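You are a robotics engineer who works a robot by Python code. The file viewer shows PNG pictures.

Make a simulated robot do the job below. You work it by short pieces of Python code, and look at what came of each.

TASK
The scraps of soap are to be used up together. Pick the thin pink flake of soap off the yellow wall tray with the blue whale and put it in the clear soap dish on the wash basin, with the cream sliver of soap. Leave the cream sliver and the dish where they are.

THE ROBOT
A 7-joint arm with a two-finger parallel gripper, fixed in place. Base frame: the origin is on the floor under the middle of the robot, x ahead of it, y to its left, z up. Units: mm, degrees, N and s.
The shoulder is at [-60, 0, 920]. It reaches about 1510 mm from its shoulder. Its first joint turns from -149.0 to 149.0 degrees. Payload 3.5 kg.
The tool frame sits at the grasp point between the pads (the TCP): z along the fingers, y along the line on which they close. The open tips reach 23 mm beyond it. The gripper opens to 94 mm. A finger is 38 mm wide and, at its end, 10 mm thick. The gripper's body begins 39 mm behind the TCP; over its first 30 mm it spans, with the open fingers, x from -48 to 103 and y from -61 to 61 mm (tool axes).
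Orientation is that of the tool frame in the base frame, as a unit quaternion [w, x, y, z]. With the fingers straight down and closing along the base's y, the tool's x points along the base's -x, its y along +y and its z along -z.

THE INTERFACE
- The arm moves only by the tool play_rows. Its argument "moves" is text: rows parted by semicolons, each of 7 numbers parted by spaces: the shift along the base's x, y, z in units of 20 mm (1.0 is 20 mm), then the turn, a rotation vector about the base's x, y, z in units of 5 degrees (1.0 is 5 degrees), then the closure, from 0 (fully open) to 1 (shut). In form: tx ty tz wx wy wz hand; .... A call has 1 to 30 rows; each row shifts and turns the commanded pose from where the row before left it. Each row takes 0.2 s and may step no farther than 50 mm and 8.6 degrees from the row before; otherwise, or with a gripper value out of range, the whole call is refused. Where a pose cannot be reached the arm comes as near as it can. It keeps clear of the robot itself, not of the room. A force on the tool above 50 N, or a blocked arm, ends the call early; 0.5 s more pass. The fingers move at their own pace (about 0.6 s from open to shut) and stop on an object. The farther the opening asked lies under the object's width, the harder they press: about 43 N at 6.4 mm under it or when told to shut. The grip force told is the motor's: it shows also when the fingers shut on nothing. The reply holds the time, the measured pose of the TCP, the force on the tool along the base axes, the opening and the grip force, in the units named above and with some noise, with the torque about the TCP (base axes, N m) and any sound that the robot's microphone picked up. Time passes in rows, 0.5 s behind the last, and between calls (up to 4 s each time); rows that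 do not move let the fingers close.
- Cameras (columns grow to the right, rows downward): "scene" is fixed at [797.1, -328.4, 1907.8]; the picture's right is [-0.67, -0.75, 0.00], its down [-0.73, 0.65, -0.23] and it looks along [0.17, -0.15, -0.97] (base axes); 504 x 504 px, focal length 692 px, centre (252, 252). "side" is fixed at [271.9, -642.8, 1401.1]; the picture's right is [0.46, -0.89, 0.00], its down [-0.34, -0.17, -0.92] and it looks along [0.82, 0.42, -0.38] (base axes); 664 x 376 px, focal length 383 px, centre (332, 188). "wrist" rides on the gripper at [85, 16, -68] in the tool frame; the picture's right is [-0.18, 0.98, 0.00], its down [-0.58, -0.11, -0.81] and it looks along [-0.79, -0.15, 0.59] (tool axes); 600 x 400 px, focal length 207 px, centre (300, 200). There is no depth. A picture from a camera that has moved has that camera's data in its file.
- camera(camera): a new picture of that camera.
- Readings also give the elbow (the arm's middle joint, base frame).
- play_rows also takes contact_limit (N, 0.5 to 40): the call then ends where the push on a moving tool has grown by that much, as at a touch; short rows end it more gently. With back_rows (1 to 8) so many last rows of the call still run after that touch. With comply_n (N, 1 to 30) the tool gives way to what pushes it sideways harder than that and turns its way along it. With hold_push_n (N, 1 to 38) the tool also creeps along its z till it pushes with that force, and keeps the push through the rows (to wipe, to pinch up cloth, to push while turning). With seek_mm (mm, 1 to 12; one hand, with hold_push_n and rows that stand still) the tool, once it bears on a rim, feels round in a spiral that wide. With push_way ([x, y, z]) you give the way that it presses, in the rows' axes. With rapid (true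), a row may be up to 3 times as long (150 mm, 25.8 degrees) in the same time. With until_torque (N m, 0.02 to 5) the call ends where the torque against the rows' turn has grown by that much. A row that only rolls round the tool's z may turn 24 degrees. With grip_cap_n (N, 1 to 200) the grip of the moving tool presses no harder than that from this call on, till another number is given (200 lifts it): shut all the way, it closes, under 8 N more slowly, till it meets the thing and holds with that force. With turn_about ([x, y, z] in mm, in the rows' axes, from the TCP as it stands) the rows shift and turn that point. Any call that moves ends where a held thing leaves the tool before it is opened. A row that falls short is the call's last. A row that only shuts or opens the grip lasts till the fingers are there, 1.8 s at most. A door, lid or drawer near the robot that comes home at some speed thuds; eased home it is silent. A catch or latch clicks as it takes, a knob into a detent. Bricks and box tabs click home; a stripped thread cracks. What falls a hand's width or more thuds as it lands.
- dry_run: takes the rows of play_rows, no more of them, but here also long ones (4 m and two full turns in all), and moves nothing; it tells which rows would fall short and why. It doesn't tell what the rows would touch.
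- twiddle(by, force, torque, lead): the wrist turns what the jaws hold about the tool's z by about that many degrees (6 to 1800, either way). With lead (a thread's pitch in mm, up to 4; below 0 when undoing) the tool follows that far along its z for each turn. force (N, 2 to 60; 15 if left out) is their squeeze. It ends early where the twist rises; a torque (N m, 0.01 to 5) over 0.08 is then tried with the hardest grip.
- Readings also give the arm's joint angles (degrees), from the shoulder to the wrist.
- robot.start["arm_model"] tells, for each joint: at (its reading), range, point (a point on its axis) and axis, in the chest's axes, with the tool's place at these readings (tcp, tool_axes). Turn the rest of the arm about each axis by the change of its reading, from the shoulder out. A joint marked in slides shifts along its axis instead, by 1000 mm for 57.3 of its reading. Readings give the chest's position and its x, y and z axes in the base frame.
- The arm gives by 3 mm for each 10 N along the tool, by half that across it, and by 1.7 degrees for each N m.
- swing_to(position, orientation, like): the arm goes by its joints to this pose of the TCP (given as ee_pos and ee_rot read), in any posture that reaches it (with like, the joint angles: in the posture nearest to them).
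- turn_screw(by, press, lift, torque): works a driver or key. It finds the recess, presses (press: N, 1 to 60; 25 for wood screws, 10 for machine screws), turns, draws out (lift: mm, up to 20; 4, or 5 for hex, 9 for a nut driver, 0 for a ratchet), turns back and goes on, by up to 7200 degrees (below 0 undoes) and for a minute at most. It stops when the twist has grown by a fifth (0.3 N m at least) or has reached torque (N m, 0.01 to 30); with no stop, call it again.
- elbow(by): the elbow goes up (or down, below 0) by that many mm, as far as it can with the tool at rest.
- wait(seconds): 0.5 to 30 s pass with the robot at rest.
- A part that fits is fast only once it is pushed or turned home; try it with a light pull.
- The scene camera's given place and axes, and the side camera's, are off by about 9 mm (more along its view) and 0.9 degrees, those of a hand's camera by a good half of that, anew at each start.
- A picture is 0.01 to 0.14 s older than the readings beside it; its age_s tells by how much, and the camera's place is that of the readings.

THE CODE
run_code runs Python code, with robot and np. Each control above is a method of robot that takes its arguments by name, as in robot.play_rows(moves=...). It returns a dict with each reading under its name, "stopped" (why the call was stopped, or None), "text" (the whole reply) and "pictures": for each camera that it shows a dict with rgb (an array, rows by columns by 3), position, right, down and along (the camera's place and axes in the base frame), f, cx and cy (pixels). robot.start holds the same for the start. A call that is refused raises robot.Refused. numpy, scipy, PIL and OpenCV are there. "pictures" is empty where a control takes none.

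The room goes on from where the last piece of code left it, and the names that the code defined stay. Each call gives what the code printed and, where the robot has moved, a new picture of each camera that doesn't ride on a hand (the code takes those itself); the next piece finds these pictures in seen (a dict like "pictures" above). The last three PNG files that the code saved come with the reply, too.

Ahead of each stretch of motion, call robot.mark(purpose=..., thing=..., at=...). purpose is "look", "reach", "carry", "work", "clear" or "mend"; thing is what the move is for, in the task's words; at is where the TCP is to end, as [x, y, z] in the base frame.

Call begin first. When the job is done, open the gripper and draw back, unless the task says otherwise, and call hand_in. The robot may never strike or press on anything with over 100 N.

Request:
begin()

```text
The code runs in /workdir/runs/start0.
time_s: 0.0
ee_pos: [973.8, 50.4, 1071.6]
ee_rot: [0.0, 0.0, 1.0, 0.0]
force: [-0.7, -0.1, 1.3]
wrist_torque: [0.0, 0.0, -0.03]
opening: 94.1
finger_force: 0.0
joint angles: [-2.8, 107.4, 13.4, 17.9, 0.0, -107.4, 2.8]
elbow: [877.3, 47.8, 1216.8]
chest position: [-60.2, -0.7, 919.5]
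chest axes: [[1.0, 0.0, 0.0001], [0.0, 1.0, -0.0003], [-0.0001, 0.0003, 1.0]]
at 0 s; pictures: scene, side
```

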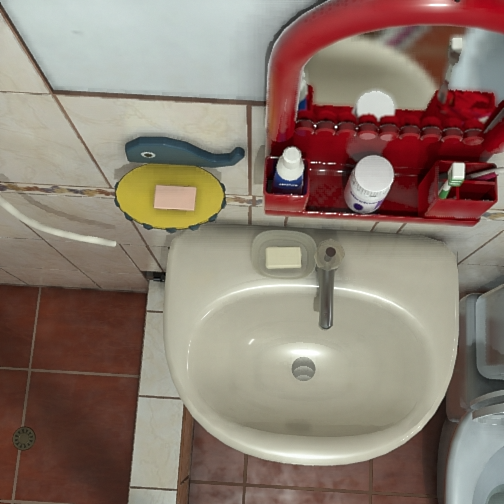

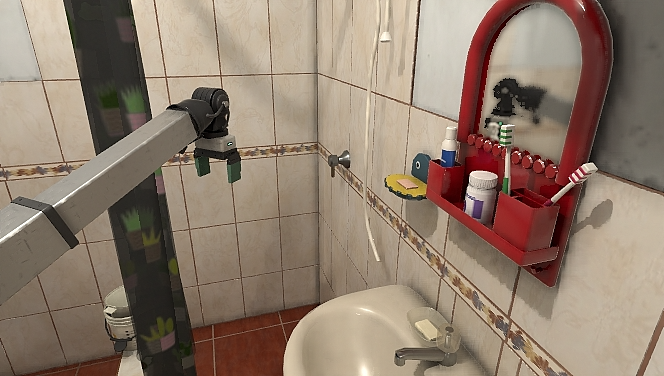

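```python
from PIL import Image
import pickle
print(robot.start.keys())
print(robot.start['arm_model'])
P=robot.start['pictures']
for k,v in P.items():
    print(k,{a:b for a,b in v.items() if a!='rgb'})
w=robot.camera(camera='wrist')
print(w['text'])
wp=w['pictures']['wrist']
print({a:b for a,b in wp.items() if a!='rgb'})
def crop(p,box,s,name):
    im=Image.fromarray(p['rgb']).crop(box)
    im=im.resize((im.width*s,im.height*s),Image.BICUBIC); im.save(name)
crop(P['scene'],(100,120,360,300),5,'a.png')
crop(P['side'],(370,140,480,220),10,'b.png')
crop(wp,(0,0,600,400),2,'c.png')
```

```text
dict_keys(['stopped', 'text', 'time_s', 'ee_pos', 'ee_rot', 'force', 'wrist_torque', 'opening', 'finger_force', 'joint angles', 'elbow', 'chest position', 'chest axes', 'pictures', 'arm_model'])
{'at': [-2.81, 107.38, 13.43, 17.85, 0.0, -107.38, 2.81], 'range': [[-147.0, 147.0], [38.0, 138.0], [0.0, 23.0], [0.0, 23.0], [-164.0, 164.0], [-115.0, 115.0], [-172.0, 172.0]], 'point': [[0.0, -0.2, -129.1], [0.1, -0.3, 0.9], [623.8, 30.3, 196.4], [939.8, 45.8, 295.4], [939.8, 45.8, 295.4], [1035.2, 50.5, 325.3], [1035.2, 50.5, 260.3]], 'axis': [[-0.0001, 0.0003, -1.0], [0.0491, -0.9988, -0.0003], [0.9532, 0.0468, 0.2987], [0.9532, 0.0468, 0.2987], [0.9532, 0.0468, 0.2987], [0.0491, -0.9988, -0.0002], [0.0, 0.0002, -1.0]], 'slides': [False, False, True, True, False, False, False], 'tcp': [1035.2, 50.6, 153.3], 'tool_axes': [[-1.0, -0.0001, 0.0], [-0.0001, 1.0, 0.0002], [0.0, 0.0002, -1.0]]}
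scene {'position': array([ 797.1, -328.4, 1907.8]), 'right': array([-0.666, -0.746,  0.   ]), 'down': array([-0.7261,  0.6482, -0.2296]), 'along': array([ 0.1712, -0.1529, -0.9733]), 'f': 692.4, 'cx': 252.0, 'cy': 252.0, 'age_s': 0.13}
wrist {'position': array([ 889.5,   68.7, 1139.7]), 'right': array([ 1.850e-01,  9.827e-01, -7.000e-04]), 'down': array([ 0.5815, -0.1089,  0.8062]), 'along': array([ 0.7922, -0.1496, -0.5916]), 'f': 207.1, 'cx': 300.0, 'cy': 200.0, 'age_s': 0.112}
side {'position': array([ 271.9, -642.8, 1401.1]), 'right': array([ 0.4552, -0.8904,  0.    ]), 'down': array([-0.3401, -0.1739, -0.9242]), 'along': array([ 0.8229,  0.4207, -0.382 ]), 'f': 382.7, 'cx': 332.0, 'cy': 188.0, 'age_s': 0.137}
taken
{'position': array([ 889.5,   68.7, 1139.7]), 'right': array([ 1.850e-01,  9.827e-01, -7.000e-04]), 'down': array([ 0.5815, -0.1089,  0.8062]), 'along': array([ 0.7922, -0.1496, -0.5916]), 'f': 207.1, 'cx': 300.0, 'cy': 200.0, 'age_s': 0.112}
at 0 s; pictures: a.png, b.png, c.png
```

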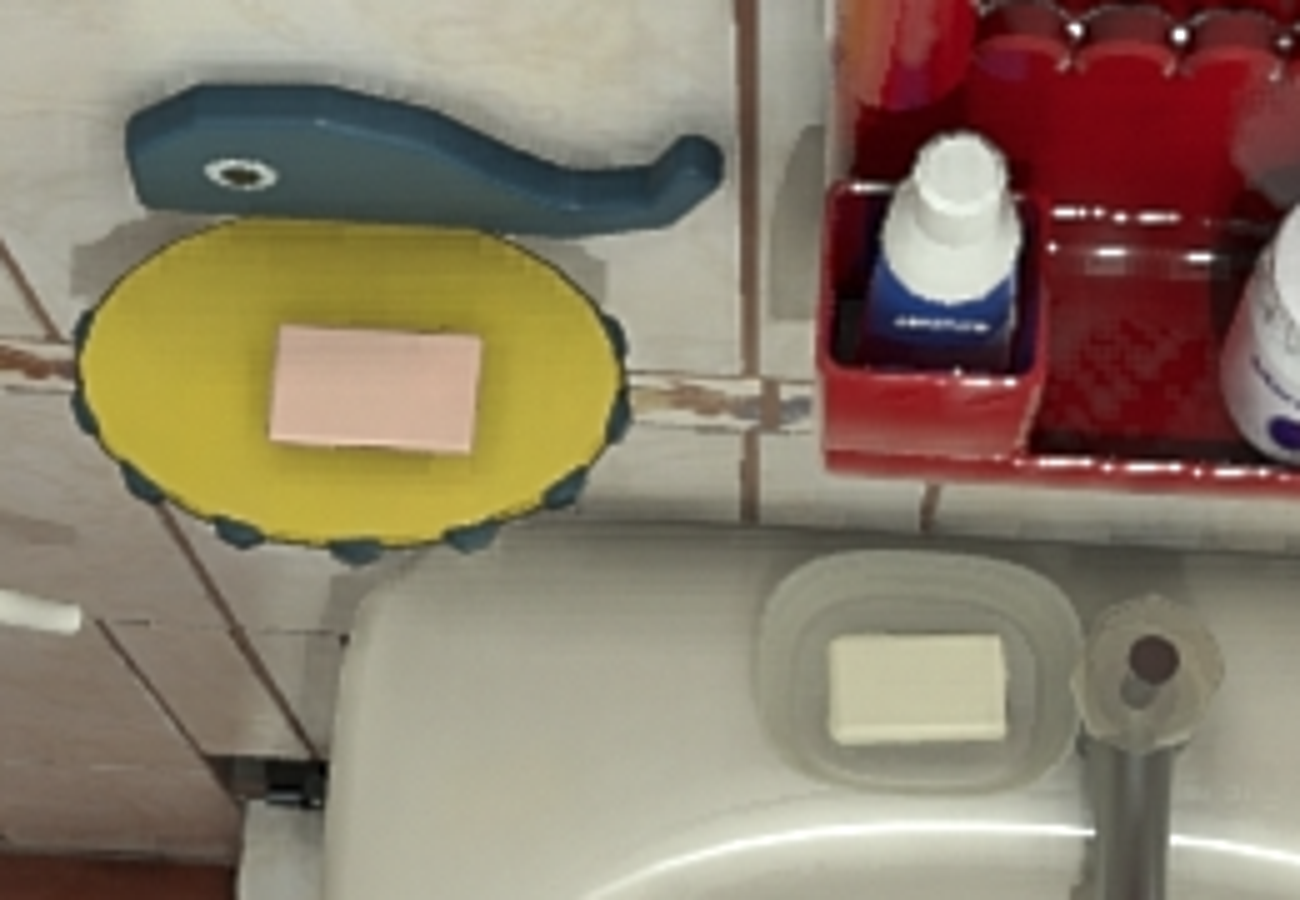

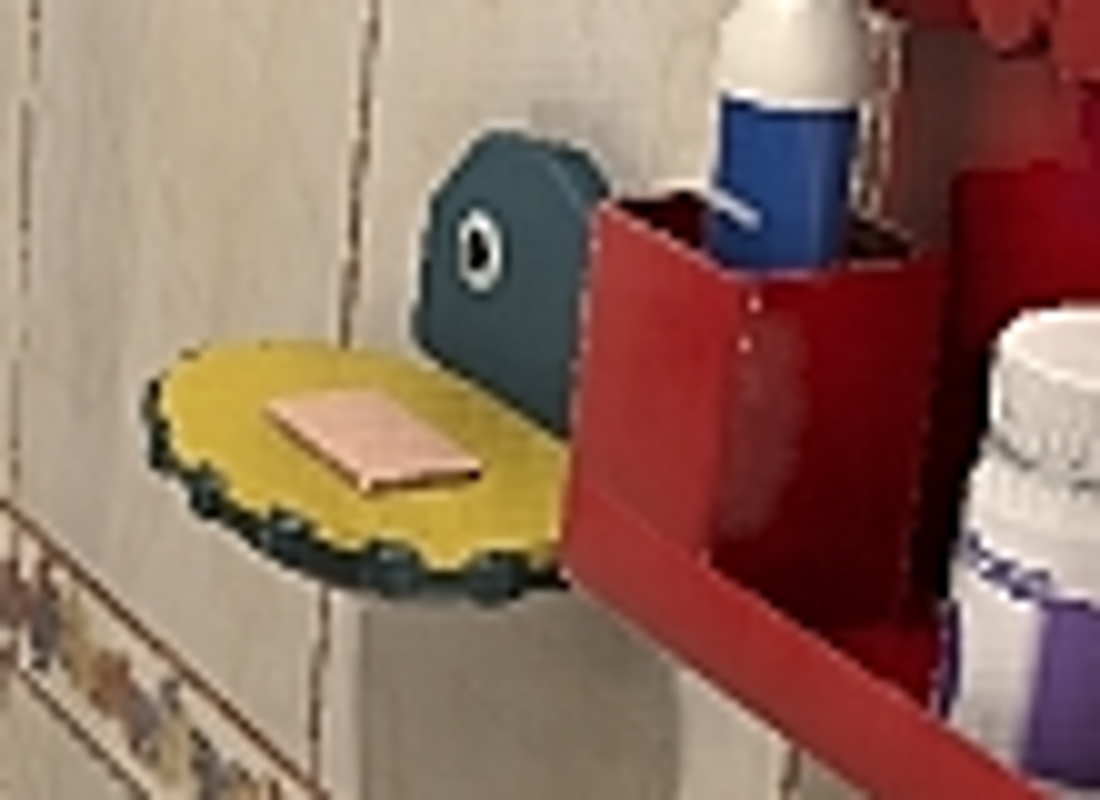

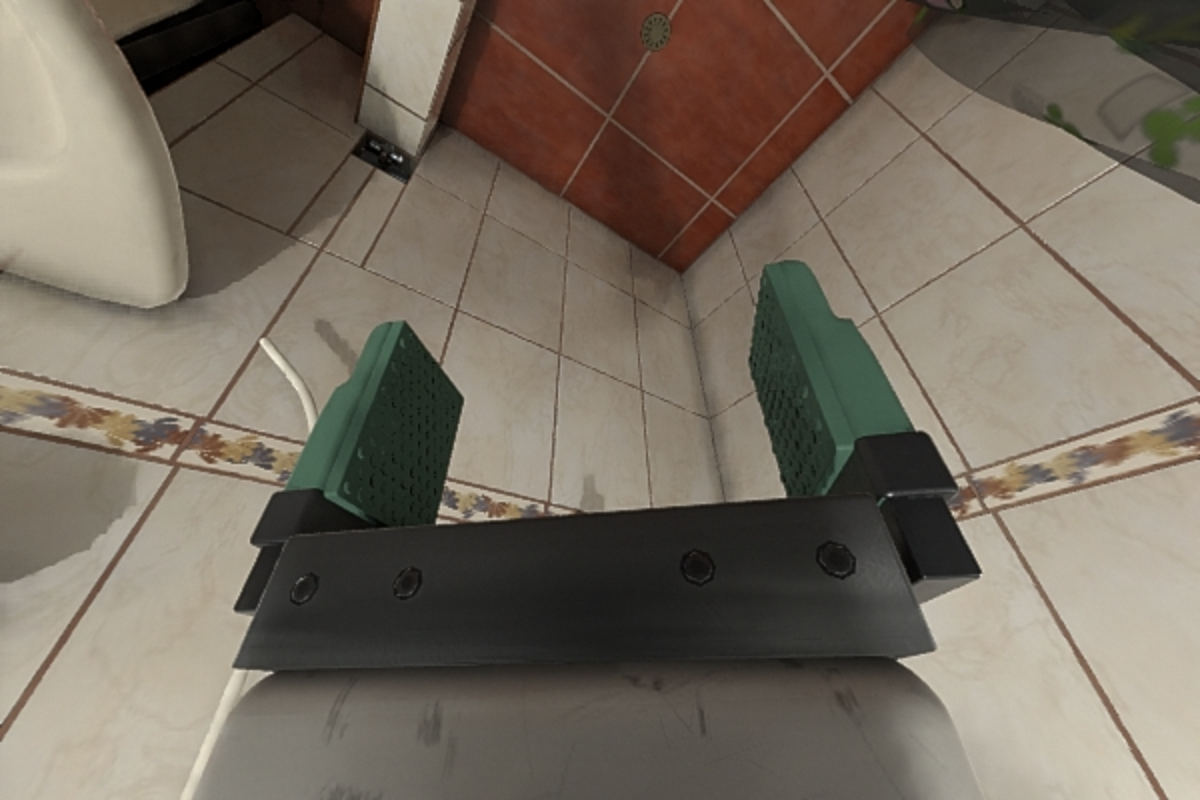

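```python
def ray(p,u,v):
    d=p['along']+p['right']*(u-p['cx'])/p['f']+p['down']*(v-p['cy'])/p['f']
    return np.array(p['position'],float),d/np.linalg.norm(d)
def tri(*rs):
    A=np.zeros((3,3));b=np.zeros(3)
    for o,d in rs:
        M=np.eye(3)-np.outer(d,d);A+=M;b+=M@o
    x=np.linalg.solve(A,b)
    return x,[float(np.round(np.linalg.norm(np.cross(x-o,d)),1)) for o,d in rs]
def proj(p,x):
    d=np.array(x,float)-p['position'];z=d@p['along']
    return np.array([p['cx']+p['f']*(d@p['right'])/z,p['cy']+p['f']*(d@p['down'])/z])
def onz(p,u,v,z):
    o,d=ray(p,u,v);return o+d*(z-o[2])/d[2]
np.set_printoptions(precision=1,suppress=True)
S,D=P['scene'],P['side']
a=lambda x,y:(100+x/5,120+y/5)
b=lambda x,y:(370+x/10,140+y/10)
for n,pa,pb in [('FL',(270,440),(265,405)),('BL',(281,324),(372,388)),('BR',(481,336),(482,464)),('FR',(472,453),(368,482)),('eye',(241,175),(480,250)),('boxFL',(822,365),(601,203)),('boxFR',(1035,375),(750,280))]:
    print(n,*tri(ray(S,*a(*pa)),ray(D,*b(*pb))))
# stack frames to cut the grain
def stack(cam,n=8):
    ps=[robot.camera(camera=cam)['pictures'][cam] for _ in range(n)]
    p=dict(ps[-1]);p['rgb']=np.mean([q['rgb'] for q in ps],0).round().astype(np.uint8);return p
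S0=stack('scene');D0=stack('side')
crop(D0,(380,280,490,376),10,'a.png')
crop(S0,(240,215,360,340),9,'b.png')
crop(D0,(150,70,280,200),8,'c.png')
```

```text
FL [1064.9 -403.8 1083. ] [0.8, 0.8]
BL [1085.4 -424.  1083.9] [2.1, 2.1]
BR [1049.6 -459.3 1084.5] [1.9, 1.9]
FR [1028.6 -438.9 1083.9] [0.8, 0.8]
eye [1112.  -438.8 1111.5] [1.3, 1.3]
boxFL [ 966.4 -496.9 1174.8] [1.8, 1.8]
boxFR [ 933.4 -530.9 1175.3] [1.3, 1.3]
at 0 s; pictures: a.png, b.png, c.png
```

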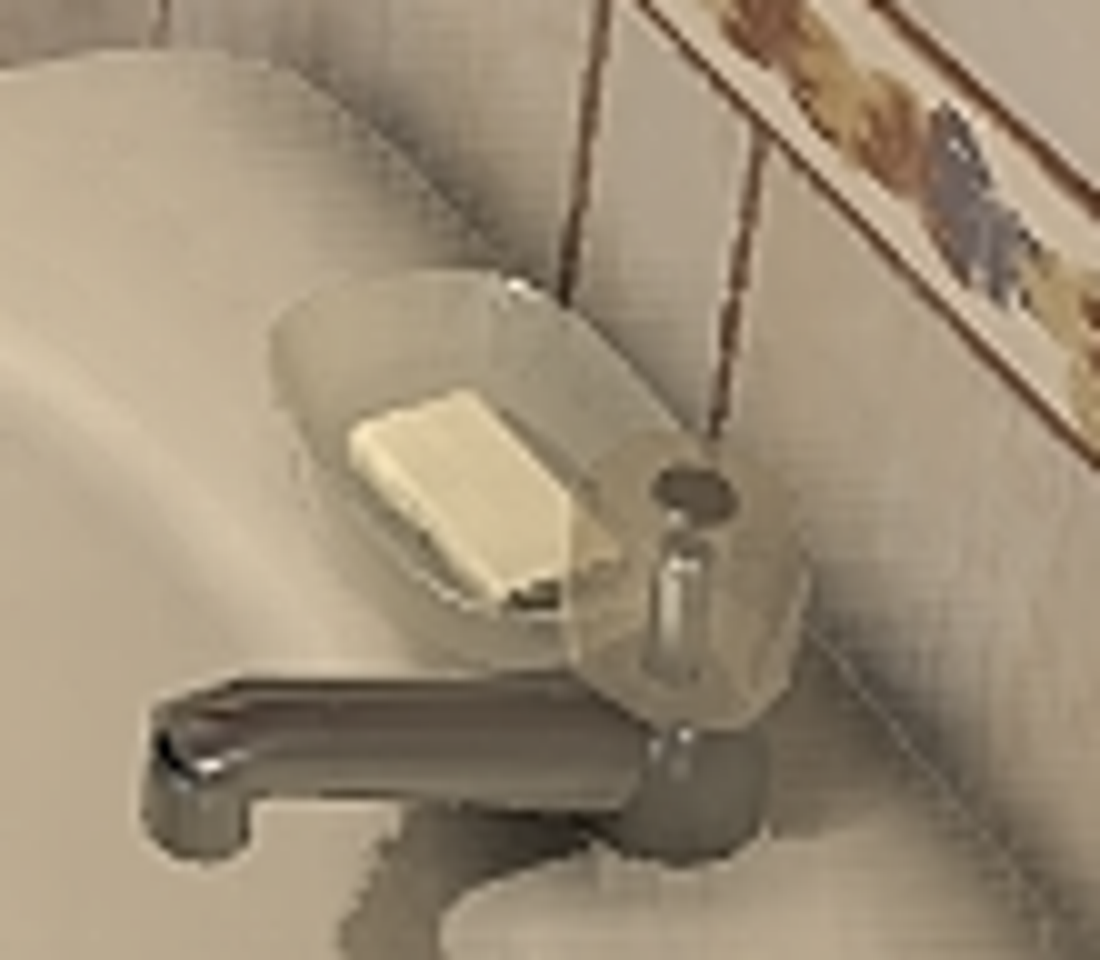

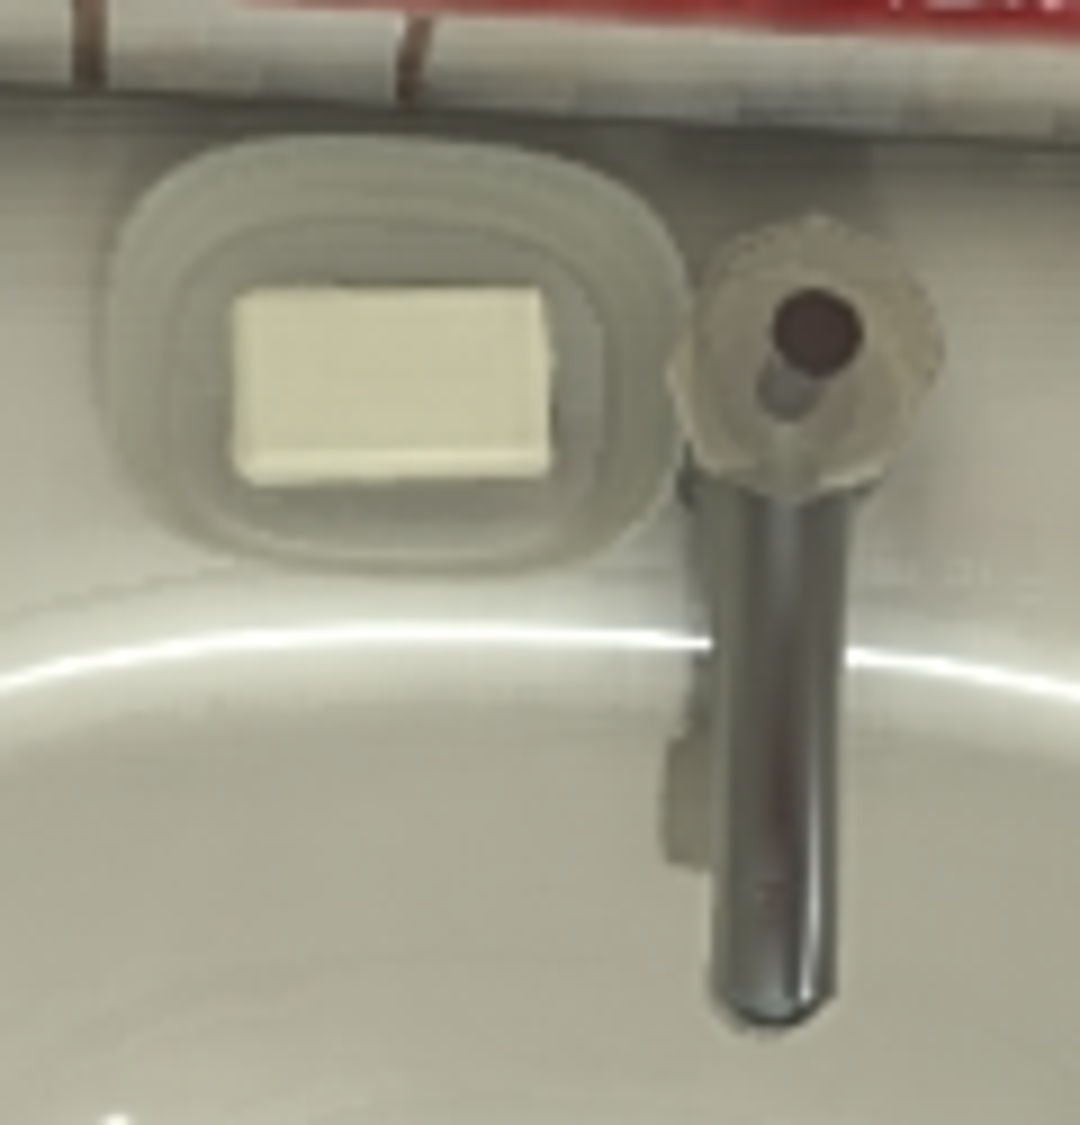

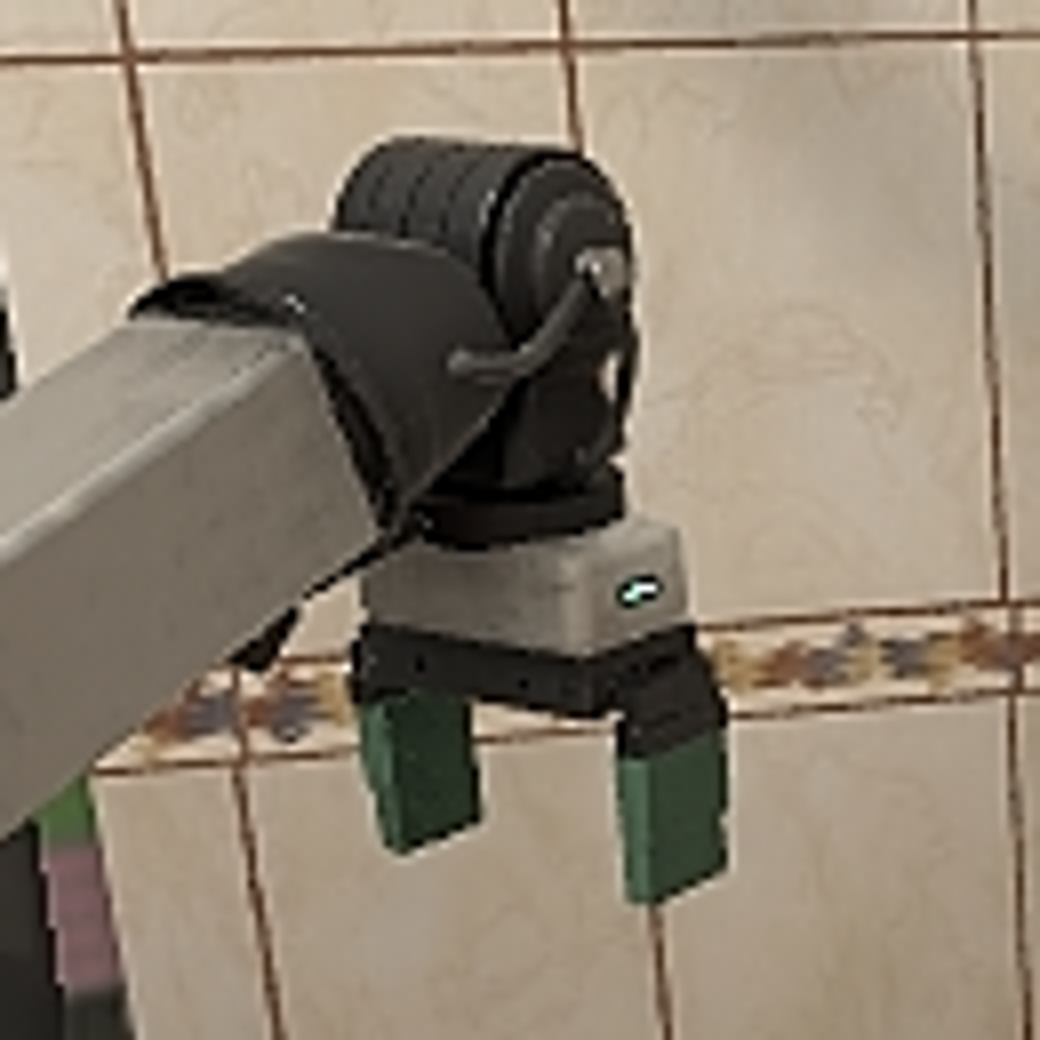

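```python
a2=lambda x,y:(240+x/9,215+y/9)
b2=lambda x,y:(380+x/10,280+y/10)
F=np.array([1057.1,-431.5,1084])
pts={}
for n,pa,pb in [('cFL',(242,452),(352,432)),('cBL',(240,292),(465,390)),('cFR',(548,446),(497,583)),('cBR',(543,287),(620,545)),('knob',(817,330),(695,493)),('grout1',(88,88),(565,305)),('grout2',(405,100),(715,440)),('spout',(775,990),(190,730))]:
    x,e=tri(ray(S,*a2(*pa)),ray(D,*b2(*pb)));pts[n]=x;print(n,x,e)
for n,pa,pb in [('wallcorner',(55,92),(411,105)),('drain',(303,369),None),('shelfFR',(478,224),(520,266)),('shelfFL',(265,213),(426.5,197.5)),('boxRFR',(487,214),(533,211)),('boxRFL',(429,212),(499,193)),('whaletop',a(320,122),b(545,160)),('bottle',(292.2,153.6),(451.5,128))]:
    if pb is None: continue
    x,e=tri(ray(S,*pa),ray(D,*pb));pts[n]=x;print(n,x,e)
crop(S0,(0,0,504,504),3,'a.png')
crop(D0,(330,0,664,376),4,'b.png')
```

```text
cFL [ 958.6 -503.7  795.7] [2.9, 2.9]
cBL [ 980.9 -523.2  797.9] [2.9, 2.9]
cFR [ 921.6 -544.8  801.9] [3.0, 3.0]
cBR [ 944.3 -564.9  801.6] [2.4, 2.4]
knob [ 899.5 -582.6  860. ] [2.2, 2.2]
grout1 [1031.6 -532.6  787. ] [0.3, 0.3]
grout2 [ 989.  -573.7  797.3] [0.5, 0.5]
spout [ 822.1 -505.1  833.3] [0.4, 0.4]
wallcorner [1182.6 -392.5 1234.9] [2.2, 2.2]
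shelfFR [ 782.2 -674.6 1105.8] [5.1, 5.1]
shelfFL [ 964.5 -497.8 1099.3] [1.9, 1.9]
boxRFR [ 786.3 -666.9 1182.8] [4.7, 4.7]
boxRFL [ 830.5 -621.7 1182.5] [5.1, 5.1]
whaletop [1098.  -456.1 1140.1] [2.4, 2.4]
bottle [ 963.3 -530.  1241.2] [2.7, 2.7]
at 0 s; pictures: a.png, b.png
```

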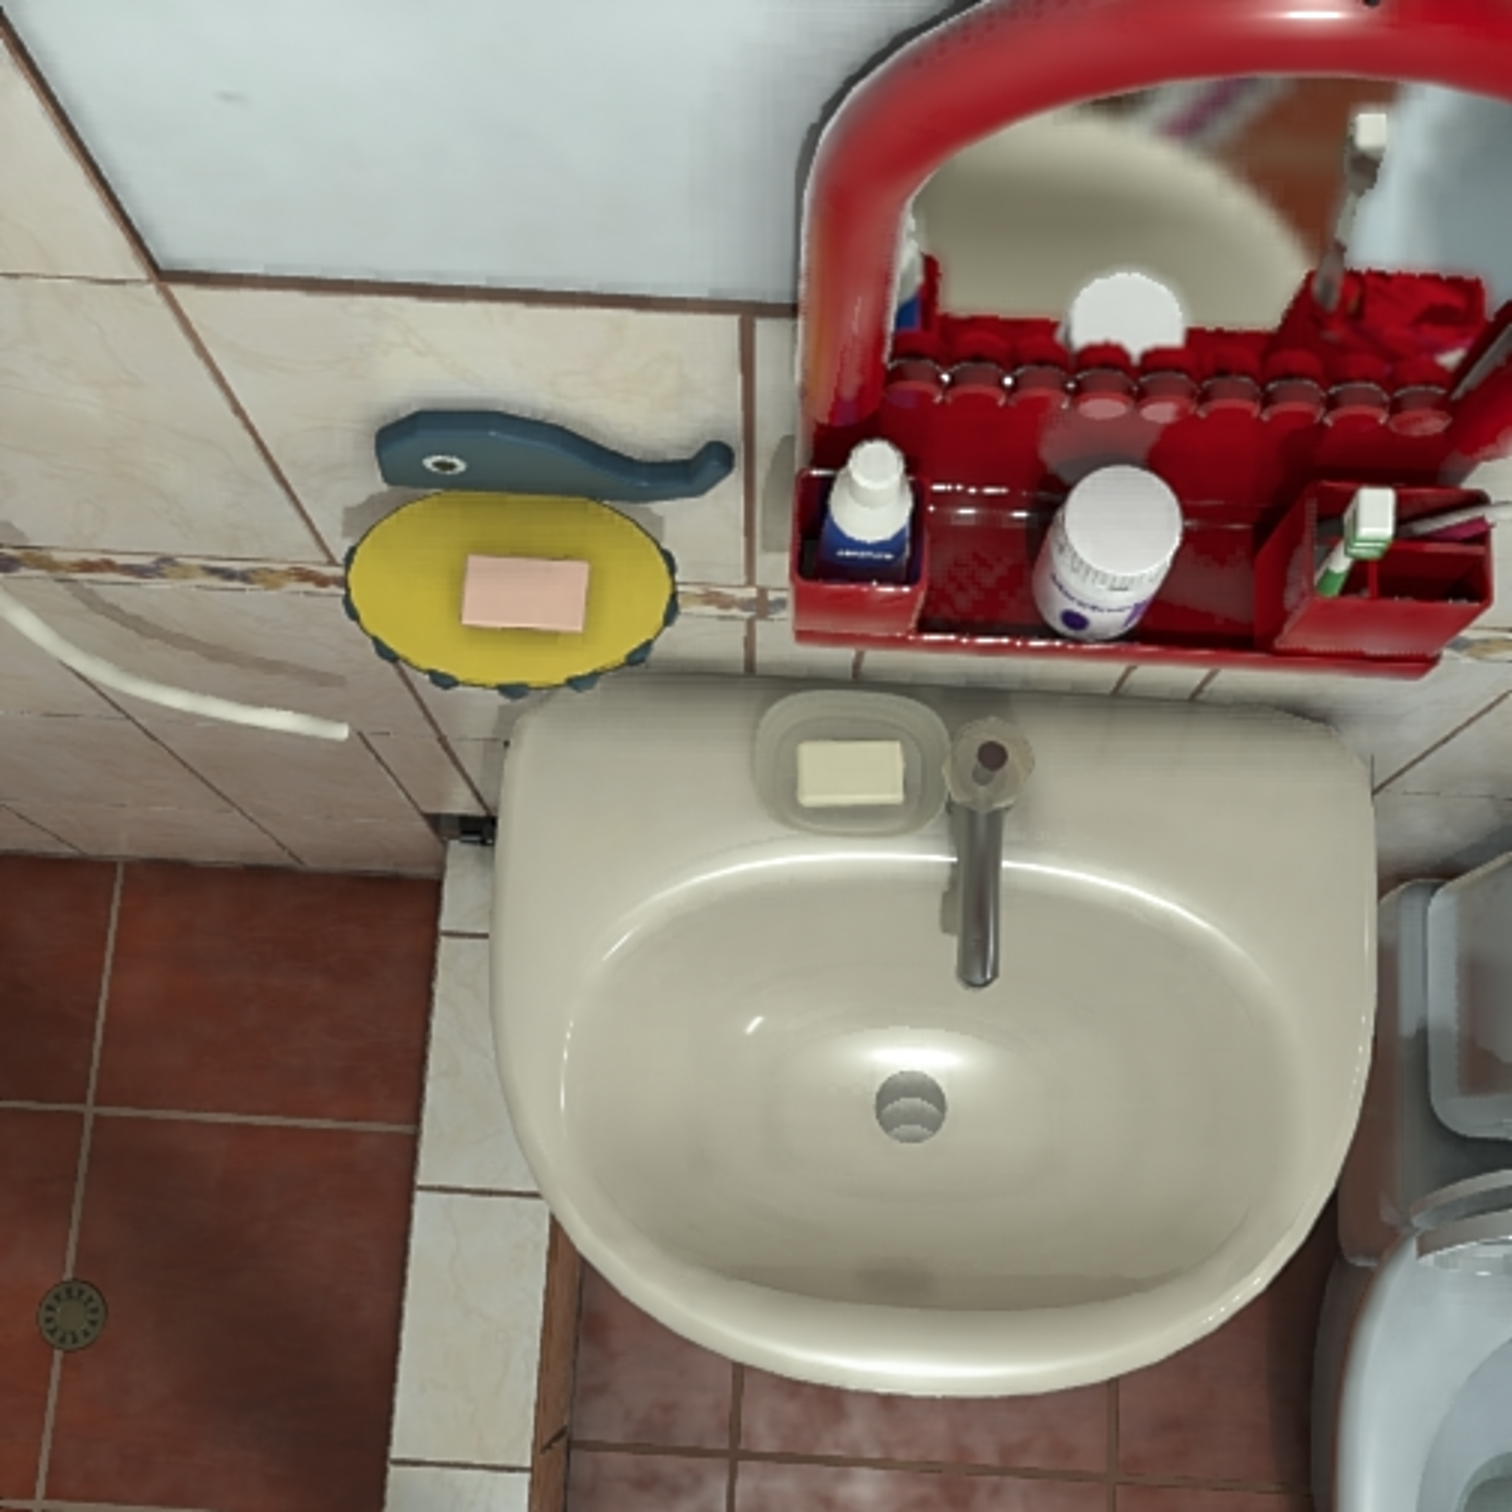

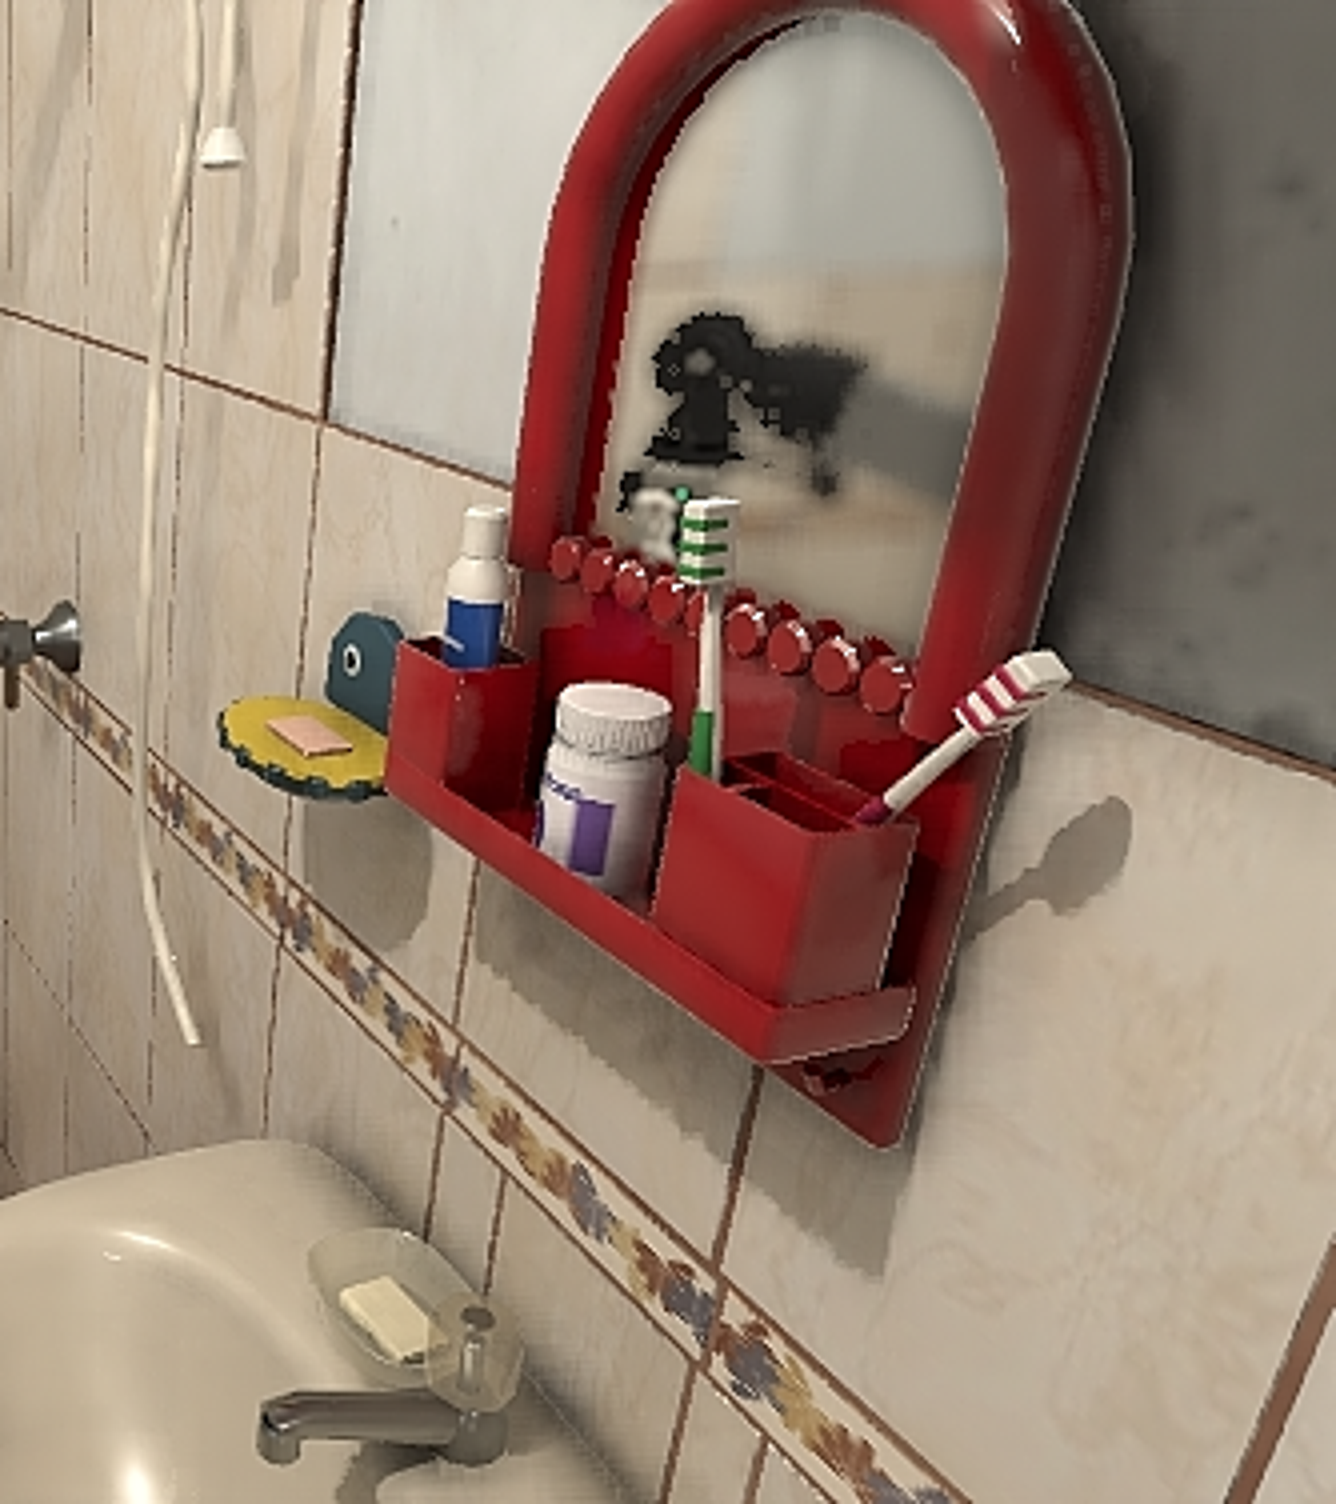

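```python
from scipy.spatial.transform import Rotation as Rot
from PIL import ImageDraw
def Rq(q): return Rot.from_quat([q[1],q[2],q[3],q[0]]).as_matrix()
W0=stack('wrist')
R0=Rq(robot.start['ee_rot']);p0=np.array(robot.start['ee_pos'])
print(w.keys())
Wt=dict(W0);Wt['position']=R0.T@(W0['position']-p0)
for k in('right','down','along'):Wt[k]=R0.T@W0[k]
print(Wt['position'],np.round(Wt['right'],4).tolist(),np.round(Wt['along'],4).tolist())
def onpl(p,u,v,ax,val):
    o,d=ray(p,u,v);return o+d*(val-o[ax])/d[ax]
for n,uv,y in [('Ltip near',(404,321),-47),('Ltip far',(464,398),-47),('Lbase near',(327,497),-47),('Rtip near',(766,266),47),('Rtip far',(749,360),47),('Rbase near',(838,450),47)]:
    print(n,onpl(Wt,uv[0]/2,uv[1]/2,1,y))
for n,uv in [('railLlow',(286,537)),('railRlow',(872,494)),('railLup',(233,667)),('railRup',(934,650)),('carR',(928,433)),('carR2',(957,492)),('fingR',(853,321)),('tipRo',(803,263))]:
    print(n,[onpl(Wt,uv[0]/2,uv[1]/2,0,x) for x in (15,19,22)])
def overlay(p,box,s,pts,name,lines=[]):
    im=Image.fromarray(p['rgb']).crop(box);im=im.resize((im.width*s,im.height*s),Image.BICUBIC)
    d=ImageDraw.Draw(im)
    T=lambda x:tuple((proj(p,x)-box[:2])*s)
    for x in pts:
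        u,v=T(x);d.ellipse([u-3,v-3,u+3,v+3],outline=(255,0,255),width=2)
    for l in lines: d.line([T(x) for x in l],fill=(0,255,255),width=1)
    im.save(name)
def rect(x0,x1,y0,y1,z): return [np.array(v,float) for v in [(x0,y0,z),(x1,y0,z),(x1,y1,z),(x0,y1,z),(x0,y0,z)]]
L=[rect(-19,19,47,57,23),rect(-19,19,-57,-47,23),rect(-48,103,-61,61,-39),rect(-30,30,-50,50,-90)]
overlay(D0,(150,70,280,200),8,[p0,p0+R0@[0,0,-172],p0+R0@[0,-50,-172],p0+R0@[85,16,-68]],'a.png',[[p0+R0@v for v in l] for l in L])
overlay(Wt,(100,100,500,400),3,[[0,0,0],[0,0,23]],'b.png',L[:2])
```

```text
dict_keys(['stopped', 'text', 'taken', 'pictures'])
[ 84.3  18.3 -68.1] [-0.185, 0.9827, 0.0007] [-0.7922, -0.1496, 0.5916]
Ltip near [ 19.  -47.   13.8]
Ltip far [-16.6 -47.   14.3]
Lbase near [ 20.3 -47.  -36.2]
Rtip near [14.7 47.  19.5]
Rtip far [-23.1  47.   21.5]
Rbase near [ 15.1  47.  -32.8]
railLlow [array([ 15. , -58.1, -41.5]), array([ 19. , -53.7, -43. ]), array([ 22. , -50.4, -44.2])]
railRlow [array([ 15. ,  49.5, -41. ]), array([ 19. ,  47.7, -42.6]), array([ 22. ,  46.4, -43.7])]
railLup [array([ 15. , -57. , -63.2]), array([ 19. , -52.7, -63.5]), array([ 22. , -49.4, -63.7])]
railRup [array([ 15. ,  49.2, -62.4]), array([ 19. ,  47.5, -62.8]), array([ 22. ,  46.1, -63. ])]
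carR [array([ 15. ,  61.9, -31. ]), array([ 19. ,  59.4, -33.1]), array([ 22. ,  57.5, -34.7])]
carR2 [array([ 15. ,  61.5, -41.6]), array([ 19. ,  59. , -43.1]), array([ 22. ,  57.1, -44.3])]
fingR [array([15. , 59.4, -3. ]), array([19. , 57.1, -6.8]), array([22. , 55.3, -9.6])]
tipRo [array([15. , 55.2, 18.1]), array([19. , 53.1, 13.1]), array([22. , 51.5,  9.4])]
at 0 s; pictures: a.png, b.png
```

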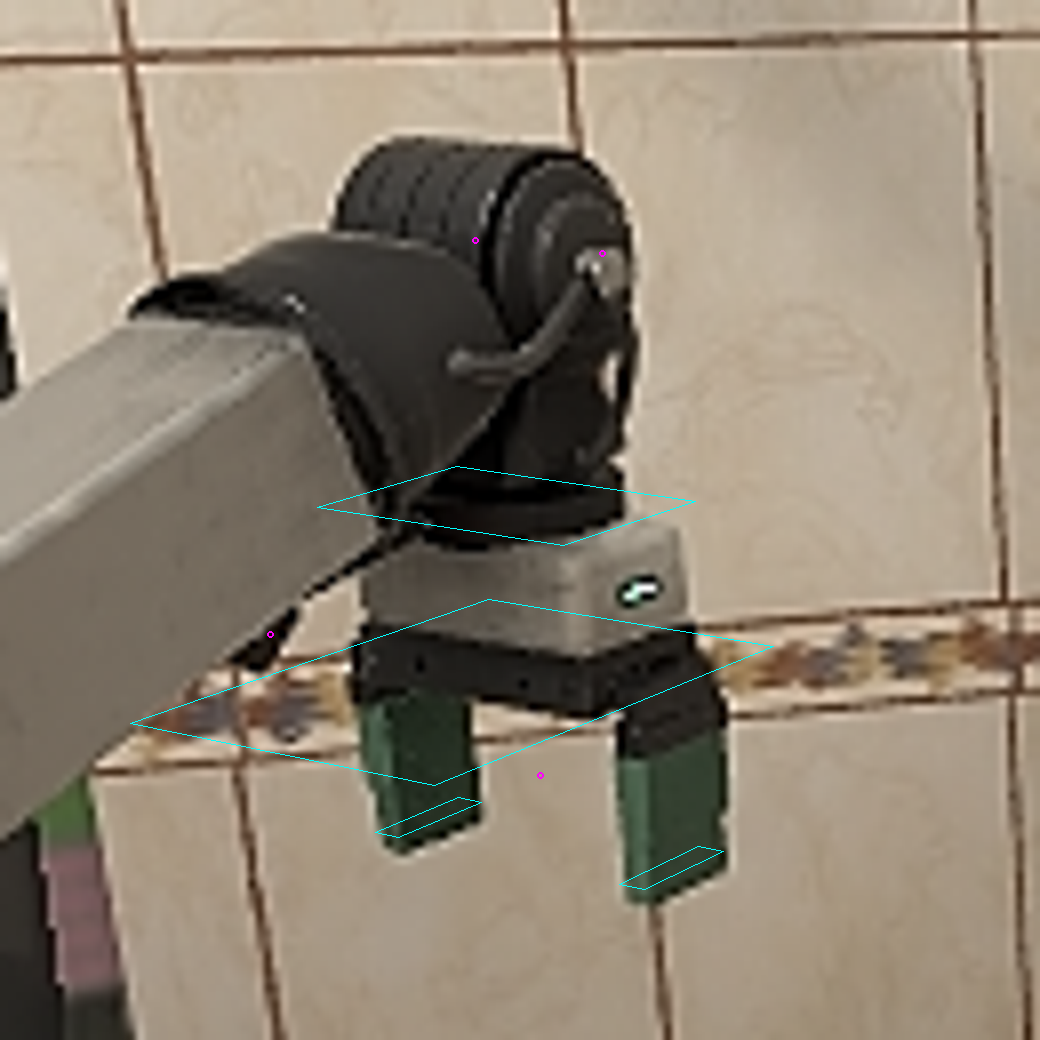

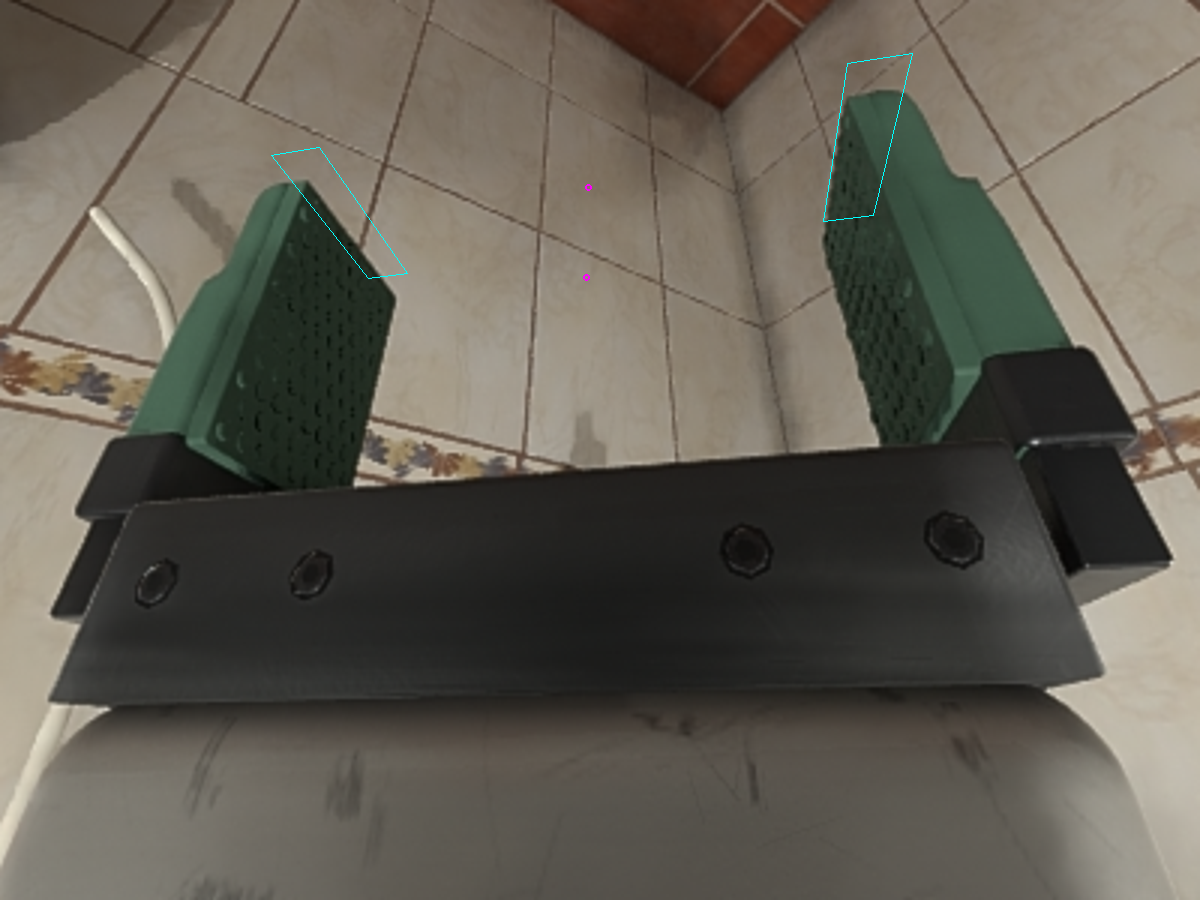

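```python
az=np.radians(-45.6);N=np.array([np.cos(az),np.sin(az),0]);U=np.array([np.sin(az),-np.cos(az),0]);Z=np.array([0,0,1.])
wc=lambda x:np.array([(x-F)@U,(x-F)@N,x[2]])
cw=lambda u,n,z:F*[1,1,0]+u*U+n*N+z*Z
for k,v in pts.items():print(k,wc(v))
def onplane(p,u,v,nrm,val):
    o,d=ray(p,u,v);return o+d*(val-(o-F)@nrm)/(d@nrm)
for n,uv in [('platebottom',(551.3,287)),('bar',(533.7,272)),('shelfFR',(520,266))]:
    print(n,[wc(onplane(D0,*uv,U,uu)) for uu in (340,366)])
crop(W0,(110,140,260,290),8,'a.png')
crop(W0,(350,115,500,265),8,'b.png')
crop(W0,(100,235,500,345),4,'c.png')
```

```text
cFL [120.9 -17.3 795.7]
cBL [118.6  12.2 797.9]
cFR [176.1 -13.9 801.9]
cBR [173.9  16.4 801.6]
knob [218.3  -2.3 860. ]
grout1 [ 89.   54.4 787. ]
grout2 [148.1  54.  797.3]
spout [ 219.4 -111.9  833.3]
wallcorner [-116.9   59.9 1234.9]
shelfFR [ 366.4  -18.7 1105.8]
shelfFL [ 112.6  -17.4 1099.3]
boxRFR [ 358.1  -21.3 1182.8]
boxRFL [ 295.   -22.7 1182.5]
whaletop [ -12.    46.2 1140.1]
bottle [ 135.9    4.7 1241.2]
platebottom [array([ 340. ,   75.3, 1030. ]), array([ 366. ,   41.9, 1056.2])]
bar [array([ 340. ,   32.2, 1066.8]), array([ 366. ,    1.8, 1090.4])]
shelfFR [array([ 340. ,    3.5, 1083.2]), array([ 366. ,  -24.9, 1105.6])]
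at 0 s; pictures: a.png, b.png, c.png
```

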